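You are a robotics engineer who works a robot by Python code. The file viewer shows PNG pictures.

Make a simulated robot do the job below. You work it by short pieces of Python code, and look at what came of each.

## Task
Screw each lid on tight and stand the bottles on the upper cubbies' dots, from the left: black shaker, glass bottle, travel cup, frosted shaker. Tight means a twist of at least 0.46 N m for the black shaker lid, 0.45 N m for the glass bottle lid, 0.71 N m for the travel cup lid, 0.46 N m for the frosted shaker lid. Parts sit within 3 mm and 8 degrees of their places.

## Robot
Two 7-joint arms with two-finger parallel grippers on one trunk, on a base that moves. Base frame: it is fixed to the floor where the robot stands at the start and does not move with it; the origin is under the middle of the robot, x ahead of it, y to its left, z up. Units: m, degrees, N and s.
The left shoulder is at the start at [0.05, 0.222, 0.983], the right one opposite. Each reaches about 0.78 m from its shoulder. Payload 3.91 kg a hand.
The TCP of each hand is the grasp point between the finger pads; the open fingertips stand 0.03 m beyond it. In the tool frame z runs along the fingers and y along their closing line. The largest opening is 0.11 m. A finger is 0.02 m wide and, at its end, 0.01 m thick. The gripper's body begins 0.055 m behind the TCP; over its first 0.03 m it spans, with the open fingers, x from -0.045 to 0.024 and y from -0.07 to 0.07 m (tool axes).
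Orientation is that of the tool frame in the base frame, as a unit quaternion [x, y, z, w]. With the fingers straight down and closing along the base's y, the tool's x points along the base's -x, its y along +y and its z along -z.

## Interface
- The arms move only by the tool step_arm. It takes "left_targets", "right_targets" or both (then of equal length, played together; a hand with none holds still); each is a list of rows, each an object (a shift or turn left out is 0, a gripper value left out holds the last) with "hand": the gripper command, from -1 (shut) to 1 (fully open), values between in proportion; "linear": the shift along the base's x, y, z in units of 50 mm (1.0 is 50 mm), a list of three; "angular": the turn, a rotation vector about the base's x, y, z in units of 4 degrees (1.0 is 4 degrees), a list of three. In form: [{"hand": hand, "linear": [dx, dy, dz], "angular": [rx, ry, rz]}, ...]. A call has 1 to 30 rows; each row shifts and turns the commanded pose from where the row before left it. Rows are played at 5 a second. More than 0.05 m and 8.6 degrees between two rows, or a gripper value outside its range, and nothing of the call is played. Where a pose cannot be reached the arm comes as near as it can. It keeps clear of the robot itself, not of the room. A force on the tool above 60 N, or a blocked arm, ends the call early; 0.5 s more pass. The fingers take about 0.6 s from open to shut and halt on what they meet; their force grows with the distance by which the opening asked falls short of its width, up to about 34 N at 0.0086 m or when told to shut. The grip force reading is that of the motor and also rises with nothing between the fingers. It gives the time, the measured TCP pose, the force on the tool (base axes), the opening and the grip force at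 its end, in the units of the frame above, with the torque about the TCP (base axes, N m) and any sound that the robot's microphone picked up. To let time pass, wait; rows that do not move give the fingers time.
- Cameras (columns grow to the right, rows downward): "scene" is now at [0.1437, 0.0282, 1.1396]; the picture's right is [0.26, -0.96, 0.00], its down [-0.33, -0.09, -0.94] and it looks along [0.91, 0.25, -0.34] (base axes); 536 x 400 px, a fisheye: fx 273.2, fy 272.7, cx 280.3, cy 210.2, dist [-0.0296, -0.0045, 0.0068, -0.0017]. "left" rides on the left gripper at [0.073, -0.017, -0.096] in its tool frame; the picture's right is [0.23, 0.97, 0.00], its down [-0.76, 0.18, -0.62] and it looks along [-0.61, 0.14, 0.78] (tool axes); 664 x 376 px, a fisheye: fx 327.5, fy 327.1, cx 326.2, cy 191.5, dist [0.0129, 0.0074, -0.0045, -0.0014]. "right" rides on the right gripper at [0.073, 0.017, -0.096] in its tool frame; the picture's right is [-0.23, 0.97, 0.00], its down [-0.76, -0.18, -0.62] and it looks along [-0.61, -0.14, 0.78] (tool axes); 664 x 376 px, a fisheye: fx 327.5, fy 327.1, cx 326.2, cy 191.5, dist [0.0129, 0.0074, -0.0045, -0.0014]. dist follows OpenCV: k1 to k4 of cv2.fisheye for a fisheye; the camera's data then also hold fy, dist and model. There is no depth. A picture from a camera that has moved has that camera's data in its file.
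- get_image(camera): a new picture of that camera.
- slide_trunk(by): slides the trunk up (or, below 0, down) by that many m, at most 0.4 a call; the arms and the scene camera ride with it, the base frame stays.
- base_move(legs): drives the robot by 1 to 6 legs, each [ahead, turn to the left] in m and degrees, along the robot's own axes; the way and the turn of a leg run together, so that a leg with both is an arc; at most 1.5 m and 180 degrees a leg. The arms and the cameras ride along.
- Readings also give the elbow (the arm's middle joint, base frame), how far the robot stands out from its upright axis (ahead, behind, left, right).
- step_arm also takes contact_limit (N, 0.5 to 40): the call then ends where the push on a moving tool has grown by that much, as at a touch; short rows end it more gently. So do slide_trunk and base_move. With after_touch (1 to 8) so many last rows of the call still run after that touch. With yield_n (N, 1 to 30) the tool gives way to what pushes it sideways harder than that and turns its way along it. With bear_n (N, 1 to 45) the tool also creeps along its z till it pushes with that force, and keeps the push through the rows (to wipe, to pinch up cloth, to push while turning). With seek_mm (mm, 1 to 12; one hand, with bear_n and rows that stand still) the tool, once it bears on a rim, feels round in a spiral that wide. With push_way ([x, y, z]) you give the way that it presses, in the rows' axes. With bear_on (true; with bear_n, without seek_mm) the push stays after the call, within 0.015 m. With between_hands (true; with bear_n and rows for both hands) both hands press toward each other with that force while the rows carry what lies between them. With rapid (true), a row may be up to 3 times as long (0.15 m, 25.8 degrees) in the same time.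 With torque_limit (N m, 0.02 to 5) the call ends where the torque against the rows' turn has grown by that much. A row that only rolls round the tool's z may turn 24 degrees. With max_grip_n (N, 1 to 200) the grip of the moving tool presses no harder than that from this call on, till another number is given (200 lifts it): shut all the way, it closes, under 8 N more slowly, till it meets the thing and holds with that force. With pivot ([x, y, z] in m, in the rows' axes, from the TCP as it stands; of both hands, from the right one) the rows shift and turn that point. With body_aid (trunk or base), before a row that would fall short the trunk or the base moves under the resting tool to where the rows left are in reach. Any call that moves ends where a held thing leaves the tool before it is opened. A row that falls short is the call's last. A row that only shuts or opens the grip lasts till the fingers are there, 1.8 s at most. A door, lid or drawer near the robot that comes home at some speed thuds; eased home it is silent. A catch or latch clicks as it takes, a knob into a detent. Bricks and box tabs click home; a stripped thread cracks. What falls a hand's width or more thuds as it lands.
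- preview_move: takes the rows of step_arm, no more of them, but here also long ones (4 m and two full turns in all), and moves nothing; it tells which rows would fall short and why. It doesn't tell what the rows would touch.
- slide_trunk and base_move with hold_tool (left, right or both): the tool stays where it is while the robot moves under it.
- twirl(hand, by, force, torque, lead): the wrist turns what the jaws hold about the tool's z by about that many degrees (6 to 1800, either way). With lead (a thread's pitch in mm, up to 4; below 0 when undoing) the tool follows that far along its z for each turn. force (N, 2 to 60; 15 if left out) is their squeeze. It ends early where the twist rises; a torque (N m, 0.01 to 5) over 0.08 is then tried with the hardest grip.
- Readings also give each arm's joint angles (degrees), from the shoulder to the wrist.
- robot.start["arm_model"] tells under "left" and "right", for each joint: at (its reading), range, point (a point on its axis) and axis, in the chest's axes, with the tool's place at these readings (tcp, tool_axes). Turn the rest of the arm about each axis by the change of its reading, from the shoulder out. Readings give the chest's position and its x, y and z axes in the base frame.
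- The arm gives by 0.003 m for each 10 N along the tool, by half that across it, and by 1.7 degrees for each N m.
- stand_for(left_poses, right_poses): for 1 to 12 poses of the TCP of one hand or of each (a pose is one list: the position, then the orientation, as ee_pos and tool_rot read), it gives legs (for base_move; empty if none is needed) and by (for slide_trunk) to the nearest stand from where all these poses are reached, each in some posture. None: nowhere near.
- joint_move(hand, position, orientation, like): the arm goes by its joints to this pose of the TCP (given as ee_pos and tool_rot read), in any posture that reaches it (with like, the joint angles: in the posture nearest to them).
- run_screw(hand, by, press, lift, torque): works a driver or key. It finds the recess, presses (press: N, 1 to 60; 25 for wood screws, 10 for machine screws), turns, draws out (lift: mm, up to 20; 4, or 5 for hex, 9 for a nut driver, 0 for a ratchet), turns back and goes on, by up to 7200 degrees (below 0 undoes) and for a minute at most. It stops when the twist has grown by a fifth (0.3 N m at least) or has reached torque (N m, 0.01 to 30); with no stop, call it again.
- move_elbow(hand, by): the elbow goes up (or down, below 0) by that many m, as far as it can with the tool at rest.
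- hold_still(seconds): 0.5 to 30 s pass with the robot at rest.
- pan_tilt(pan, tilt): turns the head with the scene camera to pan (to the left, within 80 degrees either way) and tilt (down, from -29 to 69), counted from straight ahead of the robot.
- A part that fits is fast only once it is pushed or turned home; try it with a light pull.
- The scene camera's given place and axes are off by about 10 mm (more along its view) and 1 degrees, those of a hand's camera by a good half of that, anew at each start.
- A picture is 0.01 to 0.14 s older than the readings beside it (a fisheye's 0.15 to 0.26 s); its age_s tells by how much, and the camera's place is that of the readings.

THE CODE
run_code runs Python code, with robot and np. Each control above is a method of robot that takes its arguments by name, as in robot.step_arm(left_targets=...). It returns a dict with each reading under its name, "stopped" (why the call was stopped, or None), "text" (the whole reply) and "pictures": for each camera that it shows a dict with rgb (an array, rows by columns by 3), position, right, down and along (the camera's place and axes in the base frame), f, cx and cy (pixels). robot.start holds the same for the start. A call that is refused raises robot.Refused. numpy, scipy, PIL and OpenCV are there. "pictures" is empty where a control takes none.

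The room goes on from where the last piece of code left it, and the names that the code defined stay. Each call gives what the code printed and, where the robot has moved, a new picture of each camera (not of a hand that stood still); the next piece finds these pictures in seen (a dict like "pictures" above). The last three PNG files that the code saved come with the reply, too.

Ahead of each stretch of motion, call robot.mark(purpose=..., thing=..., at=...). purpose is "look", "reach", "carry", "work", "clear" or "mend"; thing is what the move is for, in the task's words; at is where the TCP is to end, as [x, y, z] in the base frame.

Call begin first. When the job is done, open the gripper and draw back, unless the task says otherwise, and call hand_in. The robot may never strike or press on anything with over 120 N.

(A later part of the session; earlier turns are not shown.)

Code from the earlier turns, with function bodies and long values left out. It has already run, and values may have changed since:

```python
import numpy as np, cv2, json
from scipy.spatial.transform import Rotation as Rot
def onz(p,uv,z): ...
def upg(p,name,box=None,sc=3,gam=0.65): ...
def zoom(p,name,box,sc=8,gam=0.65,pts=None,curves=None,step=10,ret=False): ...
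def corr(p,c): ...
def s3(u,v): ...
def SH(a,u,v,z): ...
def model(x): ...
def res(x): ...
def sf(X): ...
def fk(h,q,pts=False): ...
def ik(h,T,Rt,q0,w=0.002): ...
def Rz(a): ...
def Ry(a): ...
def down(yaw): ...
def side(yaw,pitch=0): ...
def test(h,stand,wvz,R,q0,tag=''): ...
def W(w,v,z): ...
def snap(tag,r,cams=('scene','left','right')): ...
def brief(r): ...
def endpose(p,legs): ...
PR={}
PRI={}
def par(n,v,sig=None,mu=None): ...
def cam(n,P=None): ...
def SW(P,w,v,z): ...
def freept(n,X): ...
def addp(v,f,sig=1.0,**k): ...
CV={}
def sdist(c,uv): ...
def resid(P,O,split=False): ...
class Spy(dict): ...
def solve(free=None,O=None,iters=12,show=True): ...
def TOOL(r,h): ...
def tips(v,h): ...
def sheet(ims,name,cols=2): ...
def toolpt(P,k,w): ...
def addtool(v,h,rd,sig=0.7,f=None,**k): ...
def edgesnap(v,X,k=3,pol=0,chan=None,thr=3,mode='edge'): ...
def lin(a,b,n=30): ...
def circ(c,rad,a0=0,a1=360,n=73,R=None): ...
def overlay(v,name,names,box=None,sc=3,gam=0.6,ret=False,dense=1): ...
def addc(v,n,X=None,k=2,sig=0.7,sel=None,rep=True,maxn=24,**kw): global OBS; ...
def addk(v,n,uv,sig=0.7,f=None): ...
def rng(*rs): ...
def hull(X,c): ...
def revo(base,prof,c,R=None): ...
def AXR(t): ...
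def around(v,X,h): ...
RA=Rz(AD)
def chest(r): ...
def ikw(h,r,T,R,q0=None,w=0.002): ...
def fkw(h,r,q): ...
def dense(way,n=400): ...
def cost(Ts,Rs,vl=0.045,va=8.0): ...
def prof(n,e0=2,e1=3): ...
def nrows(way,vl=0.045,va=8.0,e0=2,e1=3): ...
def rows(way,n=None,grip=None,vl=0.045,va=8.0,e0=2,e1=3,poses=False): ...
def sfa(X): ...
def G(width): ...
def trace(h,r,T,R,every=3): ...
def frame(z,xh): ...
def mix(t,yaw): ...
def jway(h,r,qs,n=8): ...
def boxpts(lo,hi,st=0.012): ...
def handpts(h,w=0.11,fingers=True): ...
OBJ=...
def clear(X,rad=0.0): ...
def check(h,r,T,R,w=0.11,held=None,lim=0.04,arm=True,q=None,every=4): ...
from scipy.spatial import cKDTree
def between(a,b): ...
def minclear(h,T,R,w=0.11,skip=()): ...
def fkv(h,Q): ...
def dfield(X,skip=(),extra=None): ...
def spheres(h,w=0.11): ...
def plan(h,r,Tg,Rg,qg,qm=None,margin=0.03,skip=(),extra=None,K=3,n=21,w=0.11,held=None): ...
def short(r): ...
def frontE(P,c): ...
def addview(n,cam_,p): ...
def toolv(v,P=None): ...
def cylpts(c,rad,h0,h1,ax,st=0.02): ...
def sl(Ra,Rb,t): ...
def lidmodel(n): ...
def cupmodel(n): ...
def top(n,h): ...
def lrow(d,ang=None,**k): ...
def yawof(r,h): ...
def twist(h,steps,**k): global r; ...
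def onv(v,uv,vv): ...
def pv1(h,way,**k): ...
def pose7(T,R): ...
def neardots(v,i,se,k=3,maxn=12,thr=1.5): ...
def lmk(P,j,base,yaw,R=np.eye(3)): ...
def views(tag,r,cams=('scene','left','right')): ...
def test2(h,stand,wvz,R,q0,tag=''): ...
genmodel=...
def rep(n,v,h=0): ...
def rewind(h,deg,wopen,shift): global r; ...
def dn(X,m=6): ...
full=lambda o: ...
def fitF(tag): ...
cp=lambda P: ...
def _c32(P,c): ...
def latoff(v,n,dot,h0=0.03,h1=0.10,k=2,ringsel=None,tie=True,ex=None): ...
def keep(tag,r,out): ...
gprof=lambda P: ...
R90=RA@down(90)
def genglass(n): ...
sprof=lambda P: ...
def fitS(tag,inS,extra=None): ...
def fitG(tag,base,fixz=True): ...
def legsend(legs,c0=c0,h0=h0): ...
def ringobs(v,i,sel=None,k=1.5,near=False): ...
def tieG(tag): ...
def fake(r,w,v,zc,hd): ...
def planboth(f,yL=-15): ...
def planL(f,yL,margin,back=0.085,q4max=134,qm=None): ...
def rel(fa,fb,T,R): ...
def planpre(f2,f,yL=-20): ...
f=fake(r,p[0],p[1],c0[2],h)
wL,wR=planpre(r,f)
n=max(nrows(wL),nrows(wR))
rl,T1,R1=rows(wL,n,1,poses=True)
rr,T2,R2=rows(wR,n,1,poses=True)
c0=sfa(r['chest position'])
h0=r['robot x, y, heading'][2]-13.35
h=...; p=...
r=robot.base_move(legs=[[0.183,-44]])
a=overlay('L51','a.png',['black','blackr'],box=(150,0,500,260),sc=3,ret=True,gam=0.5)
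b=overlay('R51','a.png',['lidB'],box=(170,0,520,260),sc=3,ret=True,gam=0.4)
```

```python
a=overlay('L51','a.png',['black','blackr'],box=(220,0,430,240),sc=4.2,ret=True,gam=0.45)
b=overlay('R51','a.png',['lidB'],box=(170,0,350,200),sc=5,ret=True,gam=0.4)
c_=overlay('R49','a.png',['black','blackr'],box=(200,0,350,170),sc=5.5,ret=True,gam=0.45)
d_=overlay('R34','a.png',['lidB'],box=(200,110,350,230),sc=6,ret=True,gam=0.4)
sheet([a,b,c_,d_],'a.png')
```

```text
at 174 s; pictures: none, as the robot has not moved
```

View /workdir/runs/start0/a.png

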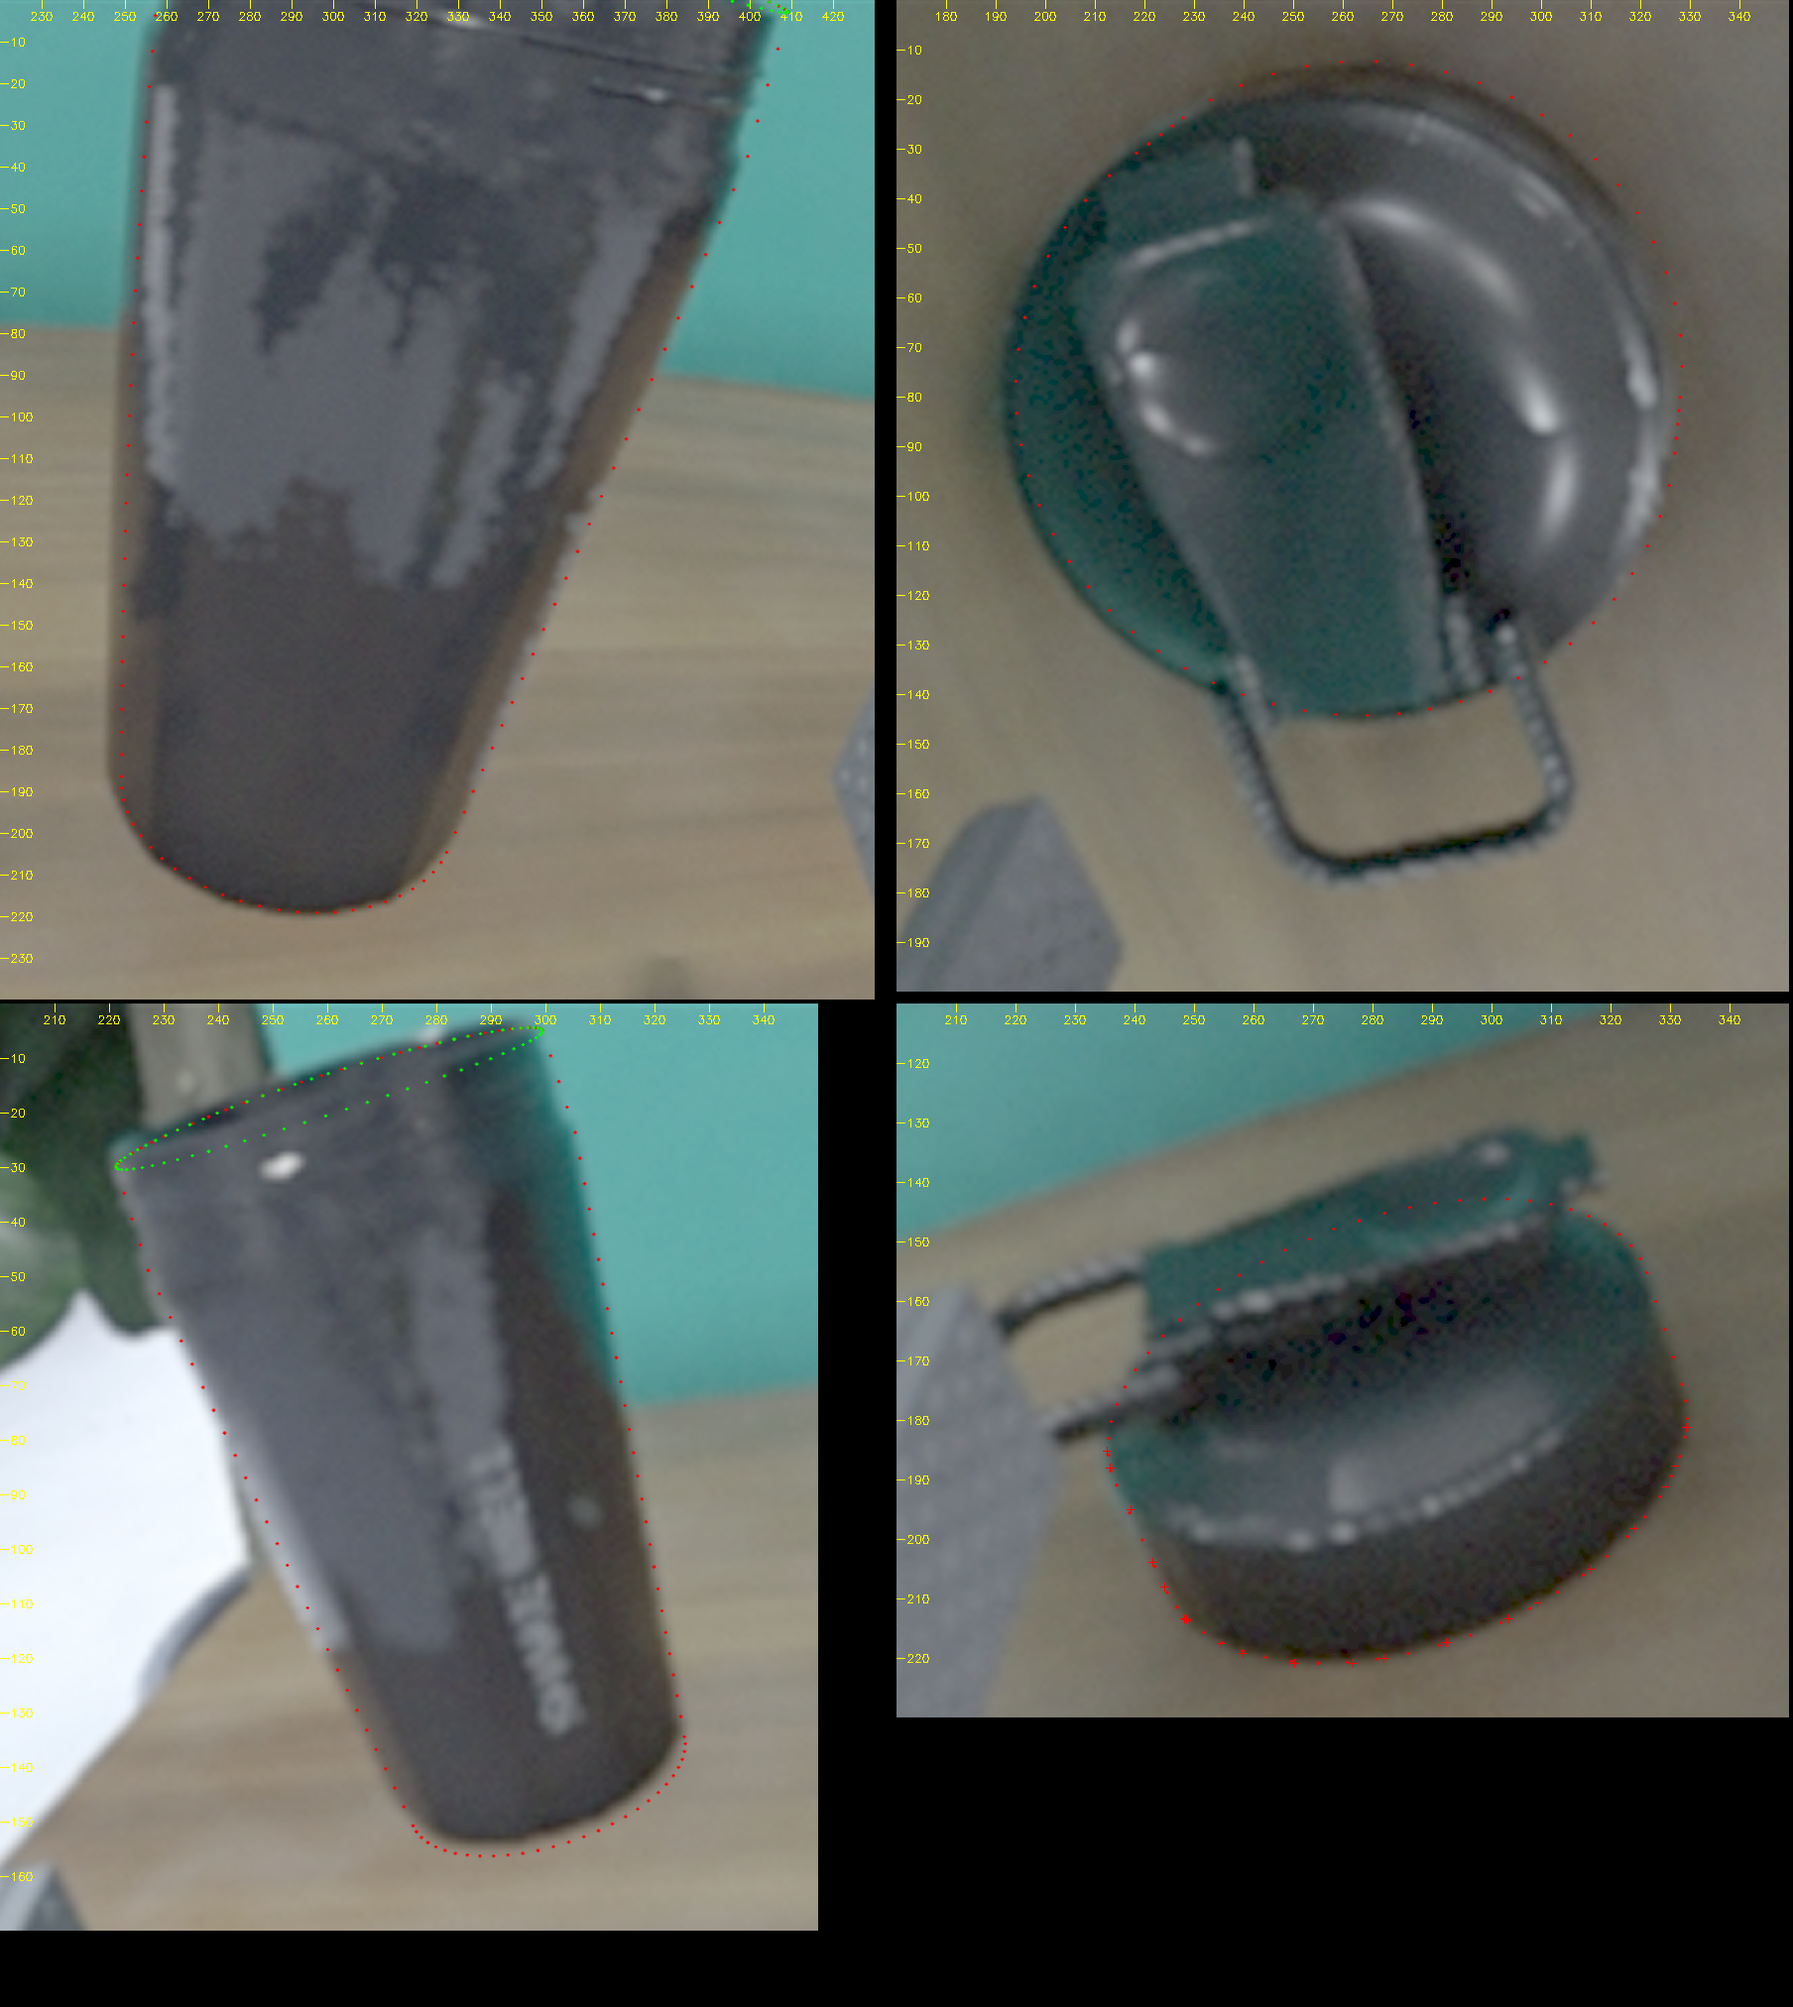

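```python
PR['kP']=np.array([0.0311,0.0417,0.1337,0.0408,0.1544]);PRI['kP']=(PR['kP'].copy(),np.array([.001,.0006,.003,.0004,.0005]))
kprof=lambda P:[(0.003,P['kP'][0]),(P['kP'][2],P['kP'][1]),(P['kP'][4],P['kP'][3])]
def genK(n):
    genmodel(n,kprof);CV[n+'r']=lambda P,c:circ(P[n][:3]+AXR(P[n][3:])[:,2]*P['kP'][4],P['kP'][3],n=121,R=AXR(P[n][3:]))
bprof=lambda P:[(0,P['lidB'][2]),(P['lidB'][3],P['lidB'][4])]
PR['K51']=np.r_[PR['blackr'][:2],0.6361,0,0];PRI['K51']=(PR['K51'].copy(),np.array([.002,.002,.0003,.0005,.0005]));genK('K51')
for v,s in(('L51',lambda x,y:y>8),('R49',lambda x,y:(y>65)|(x>290)&(y>10)),('S51',lambda x,y:(x>118)|(y>218)),('L34',None),('S44',lambda x,y:(y>140)|(x>350)),('S49',lambda x,y:(y>140)|(x>350)),('L50',None),('R50',lambda x,y:(x<120)&(y<290)|(y<160))):
    print(v,addc(v,'K51',X=dn(CV['K51'](PR,cam(v)),3),k=3 if v[0]!='S' else 2,maxn=30,sel=s,thr=2),end=';')
print(addc('R51','lidB',k=4,maxn=30,thr=2,sel=lambda x,y:~((y>125)&(x>228)&(x<305))),addc('S51','lidB',k=2,maxn=12,sel=lambda x,y:(y>207)&(x<384)),addc('L51','lidB',k=2,maxn=12,sel=lambda x,y:y>137+(x-535)*0.3))
solve(['K51','kP','lidB','v_L51','v_R51','v_S51','v_R49','v_L50','v_R50','v_S49'],show=['K51','kP','lidB','v_L51','v_R51','v_R49'])
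c=cam('R51');ctr=np.r_[PR['lidB'][:2],0]
for nm,uv in(('loopL',(252,176)),('loopR',(305,168)),('tabL',(212,38)),('tabR',(241,27))):
    X=onz(c,np.array(uv,float),0.678 if 'loop' in nm else 0.683);d=RA.T@(X-ctr);print(nm,d[:2].round(3),'r %.3f ang %.0f'%(np.hypot(*d[:2]),np.degrees(np.arctan2(d[1],d[0]))))
for h,v in(('left','L51'),('right','R51')): print(h,'toolv-read',(RA.T@(toolv(v)[0]-TOOL(r,h)[0])).round(4))
print(sfa(PR['K51'][:3]),sfa(ctr))
```

```text
L51 30;R49 30;S51 30;L34 30;S44 30;S49 30;L50 30;R50 30;30 12 12
lidB [0.7579 0.1515 0.0456 0.023  0.0449] +- [0.2 0.1 0.2 0.4 0.2]
v_R49 [-0.0018  0.001   0.0003  0.0003  0.0005  0.0001] +- [1.3 1.3 1.7 0.5 0.5 0.6]
v_L51 [ 0.0015  0.0019 -0.0001  0.0003 -0.0006 -0.0004] +- [1.3 1.  1.2 0.4 0.4 0.5]
v_R51 [ 0.0008  0.0023  0.0009  0.0011 -0.0005  0.0003] +- [1.5 1.5 1.8 0.4 0.4 0.5]
kP [0.0315 0.042  0.1309 0.0406 0.1543] +- [0.2 0.2 2.  0.2 0.4]
K51 [0.5563 0.6561 0.636  0.0001 0.0001] +- [0.2 0.3 0.3 0.5 0.5]
rms 0.72 596
loopL [0.019 0.056] r 0.059 ang 71
loopR [-0.019  0.058] r 0.061 ang 108
tabL [ 0.007 -0.042] r 0.043 ang -81
tabR [-0.011 -0.043] r 0.045 ang -104
left toolv-read [0.0001 0.0013 0.001 ]
right toolv-read [-0.0007  0.0007 -0.0009]
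[0.1443 0.5097 0.636 ] [ 0.2237 -0.0278  0.    ]
at 174 s; pictures: none, as the robot has not moved
```

```python
TL,RL=TOOL(r,'left');TR,RR=TOOL(r,'right')
RsL=RA@side(-20);gL=PR['K51'][:3]+[0,0,0.078]-RsL[:,2]*0.010
gR=np.r_[PR['lidB'][:2],0.6361+0.0335]
cL=toolv('L51')[0]-TL;cR=toolv('R51')[0]-TR
wayL=[(TL+cL*0.5,RL),(gL-RsL[:,2]*0.045+[0,0,0.002],RsL),(gL,RsL)]
wayR=[(TR+cR*0.5,RR),(gR+RA@[-0.008,0.003,0.074],R90),(gR+[0,0,0.045],R90),(gR,R90)]
n=7
rl,T1,R1=rows(wayL,n,1,e1=3,poses=True);rr,T2,R2=rows(wayR,n,1,e1=3,poses=True)
a=check('left',r,T1,R1,every=7);b=check('right',r,T2,R2,every=2)
print([round(float(clear(x)['lidB']),3) for x in b],[round(float(clear(x)['black']),3) for x in a])
print(robot.preview_move(left_targets=rl,right_targets=rr)['text'])
```

```text
0 [0.05  0.54  0.723] [  62.   86. -128.  119.  -89.  -62.  -29.] e0 elb [-0.22  0.75  0.96]
7 [0.135 0.513 0.714] [  66.   73. -123.  110.  -76.  -58.  -31.] e0 elb [-0.15  0.73  0.93]
left {('hand', 'black'): (0.012, 5), ('hand', 'top'): (0.034, 7)}
0 [ 0.183 -0.015  0.765] [  57.   21.  -34.   75.   44. -115.  -68.] e0 elb [-0.07 -0.1   0.84]
2 [ 0.205 -0.021  0.755] [  59.   19.  -34.   66.   41. -111.  -73.] e0 elb [-0.06 -0.09  0.85]
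4 [ 0.224 -0.028  0.709] [  59.   15.  -33.   55.   37. -103.  -79.] e0 elb [-0.06 -0.07  0.85]
6 [ 0.224 -0.028  0.676] [ 56.  14. -33.  51.  35. -99. -80.] e0 elb [-0.06 -0.07  0.84]
7 [ 0.224 -0.028  0.67 ] [ 56.  14. -33.  51.  35. -98. -80.] e0 elb [-0.06 -0.07  0.84]
right {('hand', 'lidB'): (0.008, 7), ('hand', 'top'): (0.004, 7), ('hand', 'div2'): (0.027, 7)}
[0.047, 0.045, 0.037, 0.017, 0.008, 0.008, 0.008, 0.008] [0.044, 0.04, 0.031, 0.02, 0.013, 0.012, 0.012, 0.012]
every row is in reach
at 174 s; pictures: scene
```

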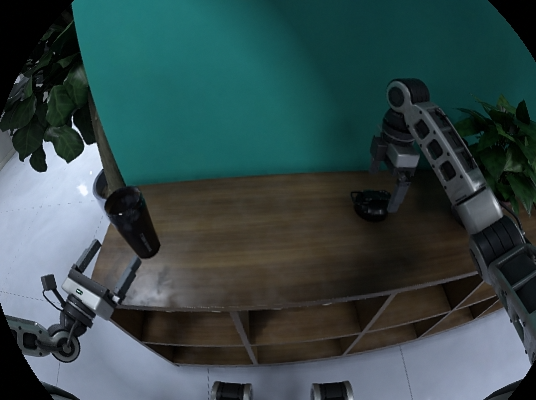

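```python
r=robot.step_arm(left_targets=rl,right_targets=rr);short(r);views(52,r)
print(addc('L52','K51',X=dn(CV['K51'](PR,cam('L52')),5),k=5,maxn=30,thr=2,sel=lambda x,y:(y>8)&(y<245)),addc('R52','lidB',X=dn(CV['lidB'](PR,cam('R52')),2),k=5,maxn=30,thr=1.5,sel=lambda x,y:y<215))
addc('S52','K51',X=dn(CV['K51'](PR,cam('S52')),3),k=2,maxn=20,sel=lambda x,y:(x>118)&(y<225))
solve(['K51','kP','lidB','v_L52','v_R52','v_S52'],show=['K51','lidB','v_L52','v_R52'])
for h,v,X in(('left','L52',PR['K51'][:3]),('right','R52',np.r_[PR['lidB'][:2],0.6361])):
    T,R=toolv(v);print(h,(R.T@(X-T)).round(4))
a=overlay('L52','a.png',['K51'],box=(150,0,520,300),sc=2.6,ret=True,gam=0.5)
b=overlay('R52','a.png',['lidB'],box=(170,20,520,320),sc=2.6,ret=True,gam=0.4)
sheet([a,b],'a.png')
```

```text
t 176.3 stopped: None
left [0.1362 0.5139 0.714 ] z [ 0.94  -0.341 -0.   ] x [-0.    -0.001  1.   ] w 0.1102 g 0.0 F [0.2, 0.4, -0.1] M [-0.01, 0.02, 0.0] 
   q [64.4, 73.5, -120.5, 110.1, -76.7, -57.4, -31.1] elb [-0.156  0.735  0.929]
right [ 0.2237 -0.0277  0.6678] z [-0.    -0.003 -1.   ] x [ 0.001 -1.     0.003] w 0.1097 g 0.1 F [-0.9, 0.3, 0.5] M [0.01, -0.01, 0.04] 
   q [57.6, 17.1, -39.9, 51.8, 41.7, -96.5, -77.5] elb [-0.062 -0.077  0.843]
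  >> left joints allow a turn about the tool's z of: [140.0, -200.0]
  >> right joints allow a turn about the tool's z of: [280.0, -100.0]
30 30
lidB [0.758  0.1515 0.0457 0.0233 0.0448] +- [0.1 0.1 0.1 0.3 0.1]
K51 [0.5564 0.6562 0.636  0.0003 0.0001] +- [0.1 0.1 0.2 0.5 0.5]
v_L52 [-0.0003  0.0026 -0.0018  0.001   0.0002  0.0001] +- [1.7 1.6 1.6 0.2 0.3 0.3]
v_R52 [-0.0006  0.0022  0.0001  0.0017  0.0005  0.0004] +- [1.7 1.7 1.8 0.3 0.3 0.3]
rms 0.81 676
left [-0.0777 -0.0005  0.0104]
right [ 0.0012 -0.0009  0.033 ]
at 176 s; pictures: scene, right, left, a.png
```

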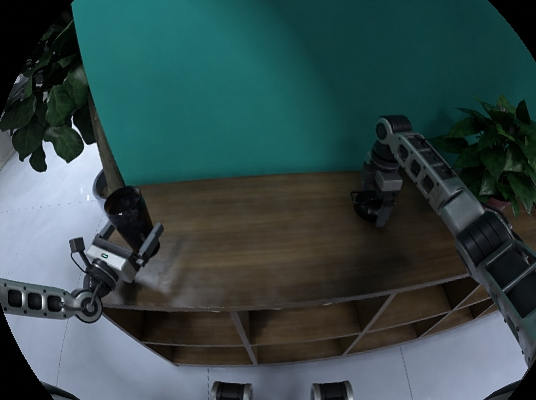

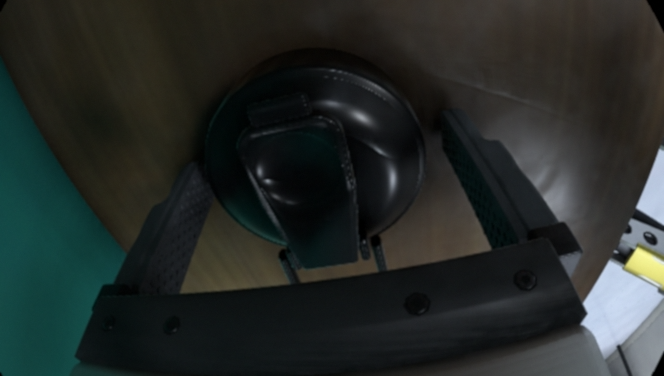

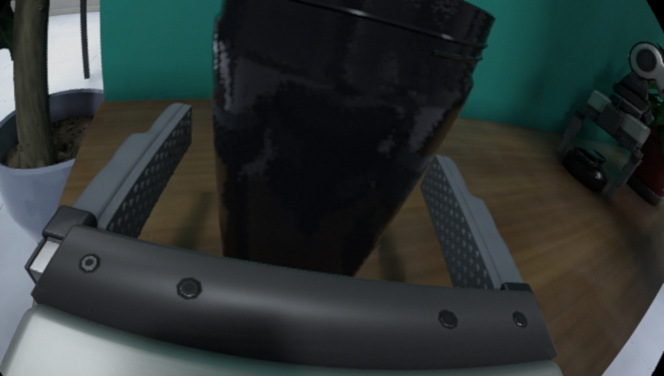

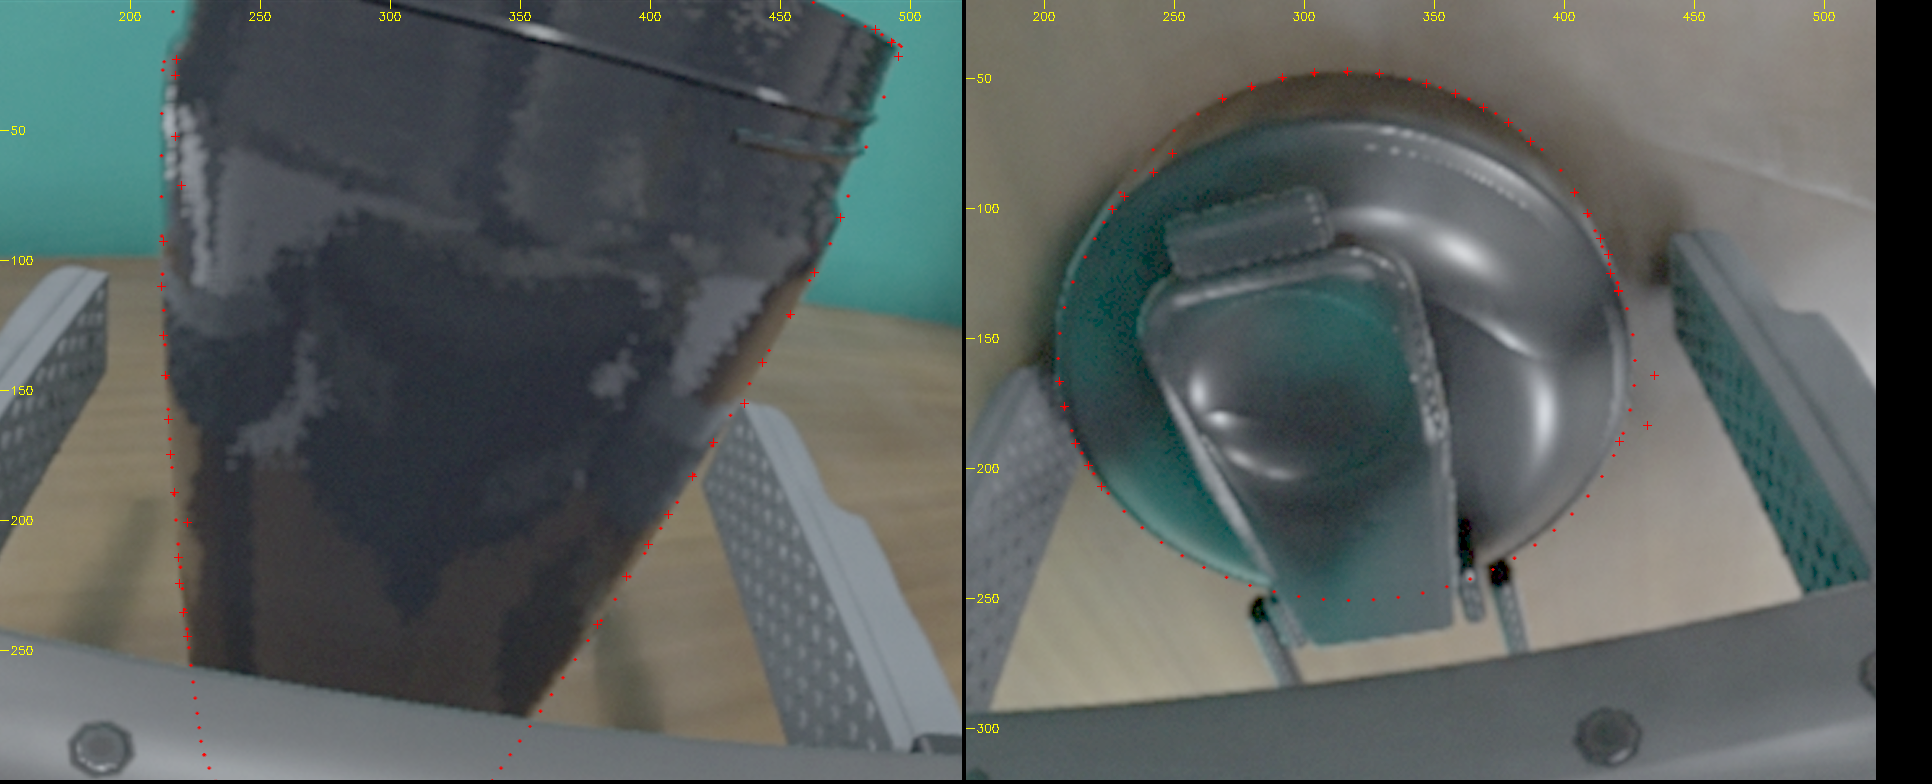

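```python
RL=TOOL(r,'left')[1];RR=TOOL(r,'right')[1]
r=robot.step_arm(left_targets=[lrow(RL@[0,-0.0005,0],hand=G(0.096)),{'hand':-1},{'hand':-1}],right_targets=[lrow(RR@[0.0012,-0.0009,0],hand=G(0.102)),{'hand':-1},{'hand':-1}]);short(r);views(53,r)
def fitK(tag,base,onshelf=True,scene=None):
    v,n='L%d'%tag,'K%d'%tag
    PR[n]=np.array(base,float).copy();PRI[n]=(PR[n].copy(),np.array([.003,.003,.0003 if onshelf else .002,.006 if onshelf else .02,.006 if onshelf else .02]));genK(n)
    print(addc(v,n,X=dn(CV[n](PR,cam(v)),5),k=4,maxn=36,thr=2,sel=lambda x,y:((x<260)&(((y>60)&(y<105))|((y>205)&(y<255))))|((x>340)&(((y>90)&(y<145))|((y>245)&(y<288))))))
    return n
def fitB(tag,inB):
    v,n='R%d'%tag,'B%d'%tag
    Tv,Rv=toolv(v);ax=-Rv[:,2];PR[n]=np.r_[Tv+Rv@inB,-ax[1],ax[0]];PRI[n]=(PR[n].copy(),np.array([.003,.003,.002,.02,.02]));genmodel(n,bprof)
    print(addc(v,n,X=dn(CV[n](PR,cam(v)),2),k=3,maxn=30,thr=1.5,sel=lambda x,y:(y<110)|((y>195)&(x>385))|((y>228)&(x<280))))
    return n
fitK(53,PR['K51']);addc('S53','K53',X=dn(CV['K53'](PR,cam('S53')),3),k=2,maxn=20,sel=lambda x,y:(x>118)&(y<222))
fitB(53,np.array([0,0,0.033]));PRI['B53'][0][2:]=[0.6361,0,0];PRI['B53'][1][2:]=[.0005,.003,.003]
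solve(['K53','B53'],show=['K53','B53']);rep('K53','L53',0.154);rep('B53','R53',0.02)
a=overlay('L53','a.png',['K53'],box=(150,0,520,300),sc=2.6,ret=True,gam=0.5)
b=overlay('R53','a.png',['B53'],box=(170,20,520,320),sc=2.6,ret=True,gam=0.4)
sheet([a,b],'a.png')
```

```text
t 177.5 stopped: None
left [0.1352 0.5142 0.7151] z [ 0.939 -0.344 -0.001] x [ 0.001 -0.002  1.   ] w 0.078 g 34.1 F [0.0, 0.0, -0.6] M [0.01, 0.01, 0.01] 
   q [64.4, 73.7, -120.4, 110.1, -76.8, -57.4, -30.9] elb [-0.157  0.736  0.927]
right [ 0.2243 -0.0287  0.6703] z [ 0.  0. -1.] x [ 0.001 -1.     0.   ] w 0.0912 g 34.4 F [0.4, -0.1, 0.6] M [0.02, -0.01, -0.01] 
   q [57.8, 17.0, -39.9, 51.2, 41.7, -96.3, -77.8] elb [-0.063 -0.077  0.844]
  >> left joints allow a turn about the tool's z of: [140.0, -200.0]
  >> right joints allow a turn about the tool's z of: [270.0, -100.0]
36
30
K53 [ 0.5561  0.6583  0.6361  0.0184 -0.0056] +- [0.3 0.2 0.3 1.8 2.8]
B53 [ 0.7595  0.1498  0.6368 -0.0004  0.    ] +- [0.1 0.1 0.2 2.9 2.9]
rms 1.05 86
K53 base [0.1445 0.5119 0.6361] top [0.143  0.5093 0.79  ] tilt deg [-0.6 -1. ] in tool [-0.0762 -0.0016  0.0113] [ 1.     0.017 -0.005]
B53 base [ 0.2248 -0.0299  0.6368] top [ 0.2248 -0.0299  0.6568] tilt deg [0. 0.] in tool [ 0.0006 -0.0001  0.0329] [ 0.001  0.    -1.   ]
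at 178 s; pictures: scene, right, left, a.png
```

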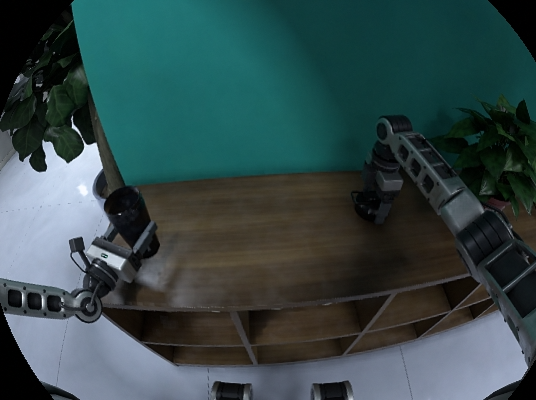

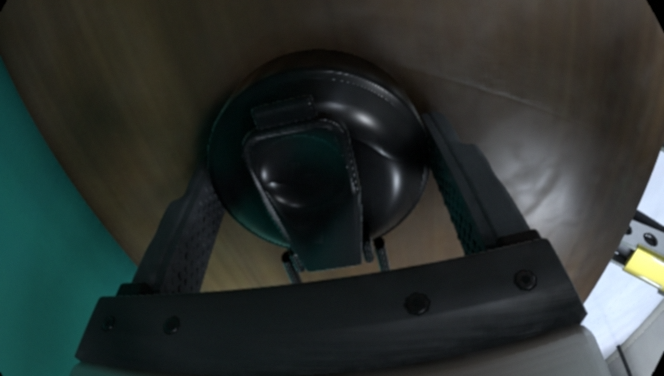

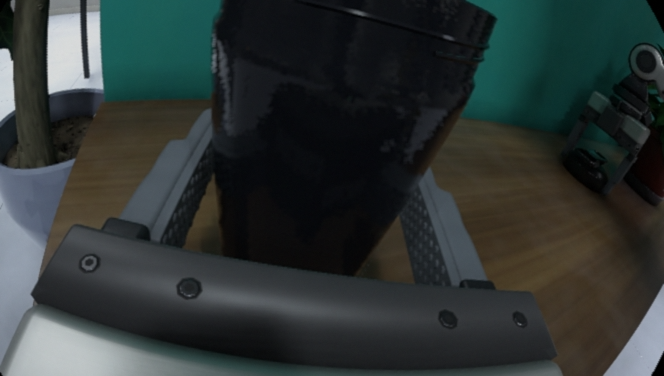

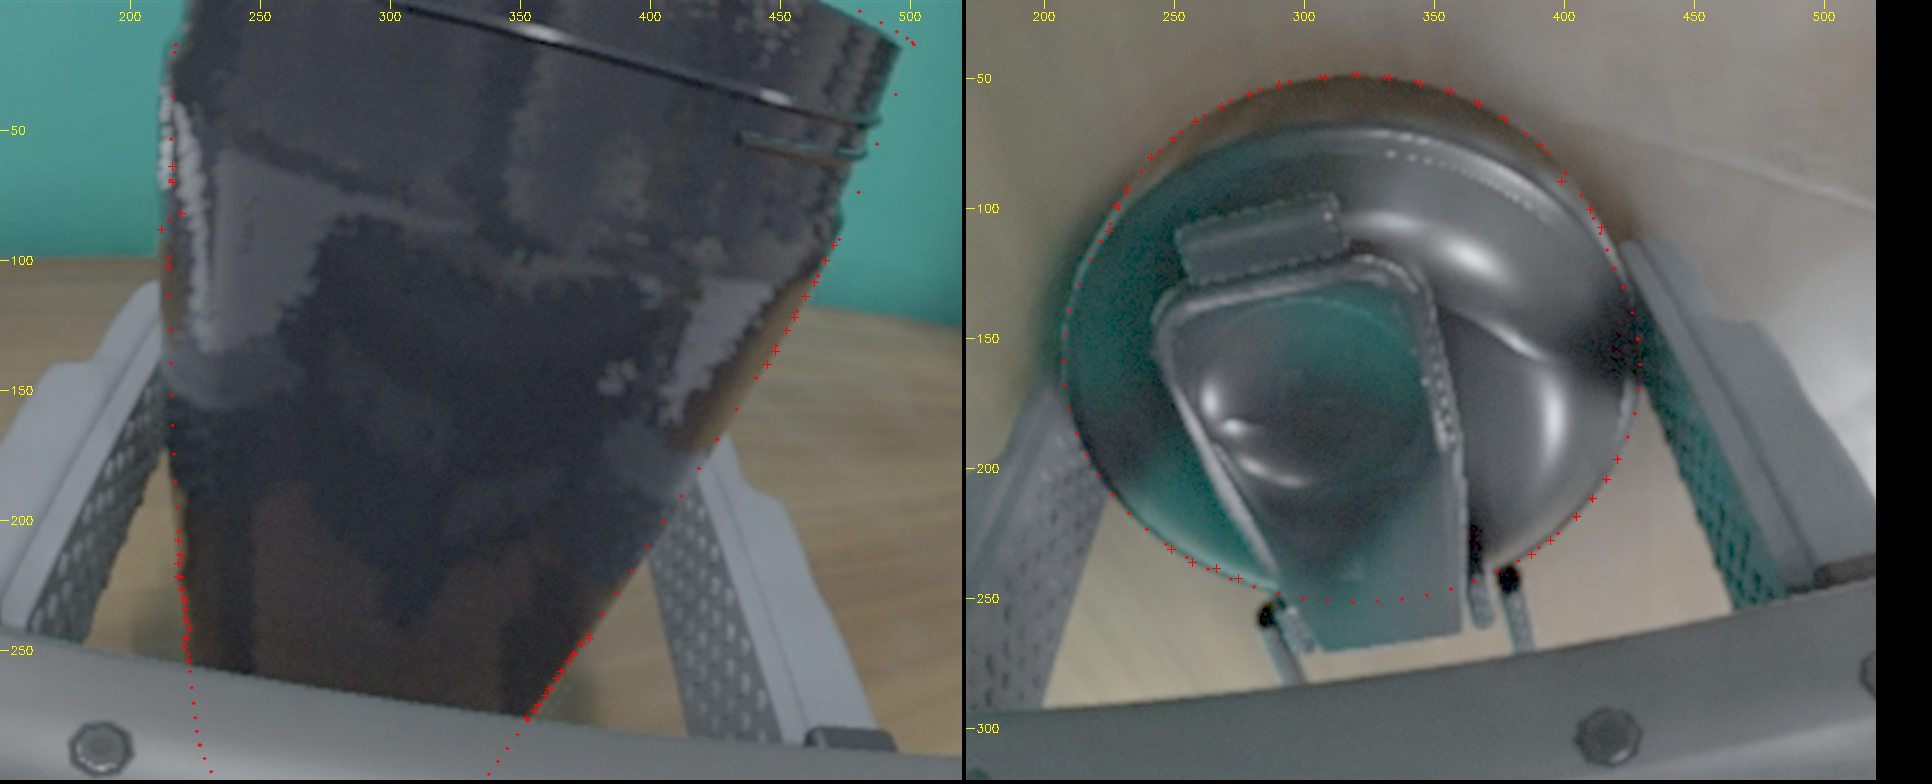

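```python
inK=np.array([-0.0777,0.0,0.0104]);inB=np.array([0.0006,-0.0001,0.033])
OBJ.pop('black');OBJ.pop('lidB');OBJ.pop('loop')
heldK=cylpts(inK,0.042,0.1,0.155,[1,0,0]);heldK=np.r_[heldK,cylpts(inK,0.033,0,0.03,[1,0,0])]
heldB=np.r_[cylpts(inB,0.046,0,0.023,[0,0,-1],0.01),boxpts([-0.062,-0.02,-0.02],[0.044,0.02,-0.005])]
TL,RL=TOOL(r,'left');TR,RR=TOOL(r,'right')
spot=W(0.08,0.235,0.6361);RwL=RA@side(-45);TwL=spot+[0,0,0.006]-RwL@inK
wayL=[(TL,RL),(TL+RA@[-0.002,-0.006,0.02],RA@side(-21)),(W(0.095,0.38,0.74),RA@side(-34)),(TwL+RA@[0.002,0.02,0.012],RA@side(-44)),(TwL,RwL)]
yE=236;RwR=RA@down(yE);TwR=spot+[0,0,0.1544+0.026]-RwR@inB
wayR=[(TR,RR),(TR+[0,0,0.03],RA@down(97)),(W(0.185,0.035,0.79),RA@down(145)),(W(0.125,0.15,0.85),RA@down(195)),(TwR,RwR)]
n=max(nrows(wayL),nrows(wayR,va=8.4));print(nrows(wayL),nrows(wayR,va=8.4))
rl,T1,R1=rows(wayL,n,poses=True);rr,T2,R2=rows(wayR,n,va=8.4,poses=True)
a=check('left',r,T1,R1,0.078,heldK,every=5);b=check('right',r,T2,R2,0.091,heldB,every=3)
a2=[np.r_[x,T1[i]+heldK@R1[i].as_matrix().T] for i,x in enumerate(a)];b2=[np.r_[x,T2[i]+heldB@R2[i].as_matrix().T] for i,x in enumerate(b)]
print([round(float(cKDTree(x).query(y)[0].min()),3) for x,y in zip(a2,b2)])
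print(max(np.linalg.norm(o['angular'])*4 for o in rr),robot.preview_move(left_targets=rl,right_targets=rr)['text'])
```

```text
10 20
0 [0.135 0.514 0.715] [  65.   74. -120.  110.  -77.  -57.  -31.] e0 elb [-0.16  0.74  0.93]
5 [0.119 0.464 0.739] [  66.   74. -120.  118.  -77.  -53.  -36.] e0 elb [-0.16  0.74  0.93]
10 [0.095 0.382 0.74 ] [  65.   65. -119.  122.  -72.  -55.  -47.] e0 elb [-0.12  0.71  0.91]
15 [0.08  0.298 0.736] [  63.   52. -117.  121.  -66.  -55.  -55.] e0 elb [-0.08  0.67  0.88]
20 [0.073 0.242 0.72 ] [  61.   42. -116.  116.  -64.  -55.  -57.] e0 elb [-0.05  0.63  0.86]
left {('hand', 'top'): (0.035, 0), ('held', 'top'): (0.002, 0)}
0 [ 0.224 -0.029  0.67 ] [ 58.  17. -40.  51.  42. -96. -78.] e0 elb [-0.06 -0.08  0.84]
3 [ 0.222 -0.025  0.725] [  62.   19.  -40.   57.   45. -104.  -91.] e0 elb [-0.05 -0.09  0.86]
6 [0.199 0.011 0.771] [  63.   20.  -42.   69.   50. -112. -107.] e0 elb [-0.05 -0.09  0.87]
9 [0.172 0.058 0.808] [  67.   20.  -49.   78.   60. -115. -119.] e0 elb [-0.05 -0.09  0.89]
12 [0.141 0.119 0.843] [  75.   18.  -58.   85.   71. -115. -129.] e0 elb [-0.03 -0.08  0.92]
15 [0.112 0.175 0.85 ] [  76.   13.  -61.   88.   74. -115. -143.] e0 elb [-0.02 -0.05  0.92]
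18 [0.086 0.222 0.85 ] [  77.    7.  -63.   89.   75. -115. -158.] e0 elb [-0.02 -0.02  0.92]
20 [0.08  0.234 0.85 ] [  77.    5.  -63.   89.   75. -115. -163.] e0 elb [-0.01 -0.01  0.92]
right {('hand', 'top'): (0.005, 0), ('hand', 'div2'): (0.028, 0), ('held', 'top'): (0.002, 0), ('held', 'div2'): (0.025, 0)}
[0.428, 0.428, 0.427, 0.408, 0.382, 0.353, 0.323, 0.287, 0.254, 0.221, 0.19, 0.163, 0.127, 0.092, 0.055, 0.021, 0.007, 0.011, 0.013, 0.017, 0.02]
8.341214769177675 every row is in reach
at 178 s; pictures: scene
```

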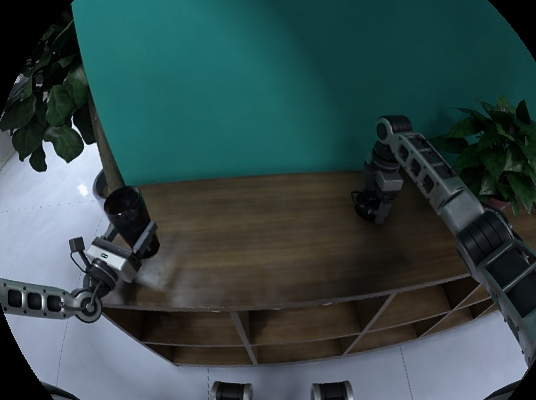

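```python
TwL=spot-RwL@inK;TwL[2]=TL[2]+0.0007
wayL=[(TL,RL),(TL+RA@[-0.002,-0.006,0.018],RA@side(-21)),(W(0.095,0.38,0.738),RA@side(-34)),(TwL+RA@[0.002,0.018,0.014],RA@side(-44.5)),(TwL,RwL)]
TwR=spot+[0,0,0.1544+0.02]-RwR@inB
wayR=[(TR,RR),(TR+[0,0,0.03],RA@down(97)),(W(0.185,0.035,0.79),RA@down(145)),(W(0.125,0.15,0.848),RA@down(195)),(TwR,RwR)]
n=20;nl=14
rl,T1,R1=rows(wayL,nl,e1=5,poses=True);rr,T2,R2=rows(wayR,n,va=8.4,poses=True)
rl=rl+[{'linear':[0,0,0]}]*(n-nl);T1=np.r_[T1,[T1[-1]]*(n-nl)];R1=Rot.from_matrix(np.r_[R1.as_matrix(),[R1[-1].as_matrix()]*(n-nl)])
a=check('left',r,T1,R1,0.078,heldK,every=20);b=check('right',r,T2,R2,0.091,heldB,every=20)
a2=[np.r_[x,T1[i]+heldK@R1[i].as_matrix().T] for i,x in enumerate(a)];b2=[np.r_[x,T2[i]+heldB@R2[i].as_matrix().T] for i,x in enumerate(b)]
print([round(float(cKDTree(x).query(y)[0].min()),3) for x,y in zip(a2,b2)]);print((T1[:,2]-TL[2]).round(4))
print(robot.preview_move(left_targets=rl,right_targets=rr)['text'])
```

```text
0 [0.135 0.514 0.715] [  65.   74. -120.  110.  -77.  -57.  -31.] e0 elb [-0.16  0.74  0.93]
20 [0.073 0.242 0.716] [  60.   41. -116.  115.  -65.  -55.  -57.] e0 elb [-0.05  0.63  0.86]
left {('hand', 'top'): (0.035, 0), ('held', 'top'): (0.002, 0)}
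0 [ 0.224 -0.029  0.67 ] [ 58.  17. -40.  51.  42. -96. -78.] e0 elb [-0.06 -0.08  0.84]
20 [0.08  0.234 0.844] [  76.    5.  -63.   90.   74. -115. -163.] e0 elb [-0.02 -0.01  0.92]
right {('hand', 'top'): (0.005, 0), ('hand', 'div2'): (0.028, 0), ('held', 'top'): (0.002, 0), ('held', 'div2'): (0.025, 0)}
[0.428, 0.427, 0.417, 0.387, 0.351, 0.313, 0.274, 0.227, 0.184, 0.143, 0.111, 0.08, 0.045, 0.025, 0.023, 0.022, 0.022, 0.021, 0.019, 0.018, 0.018]
[0.     0.0092 0.0193 0.0212 0.0222 0.0227 0.0229 0.0228 0.022  0.0203 0.0181 0.0156 0.0106 0.004  0.0007 0.0007 0.0007 0.0007 0.0007 0.0007 0.0007]
every row is in reach
at 178 s; pictures: scene
```

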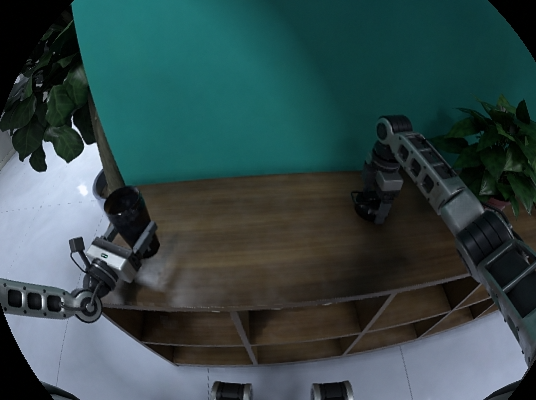

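```python
robot.mark(purpose='carry',thing='black shaker lid onto the black shaker',at=[float(a) for a in TwR-[0,0,0.035]])
r=robot.step_arm(left_targets=rl,right_targets=rr);short(r);views(54,r)
Tv,Rv=toolv('L54');PR['K54']=np.r_[Tv+Rv@inK,0,0];genK('K54');fitB(54,inB)
a=overlay('L54','a.png',['K54','B54'],box=(150,0,560,300),sc=2.3,ret=True,gam=0.5)
b=overlay('R54','a.png',['B54','K54','K54r'],box=(170,0,520,300),sc=2.3,ret=True,gam=0.4)
c_=overlay('S54','a.png',['B54','K54','K54r'],box=(215,160,335,290),sc=6,ret=True,gam=0.4)
sheet([a,b,c_],'a.png')
```

```text
t 182.0 stopped: None
left [0.072  0.2429 0.7145] z [ 0.71  -0.705 -0.001] x [0.002 0.001 1.   ] w 0.078 g 35.1 F [0.9, 1.0, -1.6] M [-0.04, -0.02, 0.01] 
   q [58.6, 41.4, -115.1, 114.4, -66.0, -55.1, -56.4] elb [-0.056  0.627  0.857]
right [0.0802 0.2322 0.8413] z [ 0.001 -0.002 -1.   ] x [ 0.559  0.829 -0.001] w 0.0912 g 34.2 F [-0.9, -0.6, -0.9] M [0.01, -0.01, 0.02] 
   q [88.1, 9.4, -79.5, 90.0, 87.9, -100.2, -160.9] elb [-0.012 -0.036  0.983]
  >> left joints allow a turn about the tool's z of: [130.0, -360.0]
  >> right joints allow a turn about the tool's z of: [330.0, -10.0]
30
at 182 s; pictures: scene, right, left, a.png
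```

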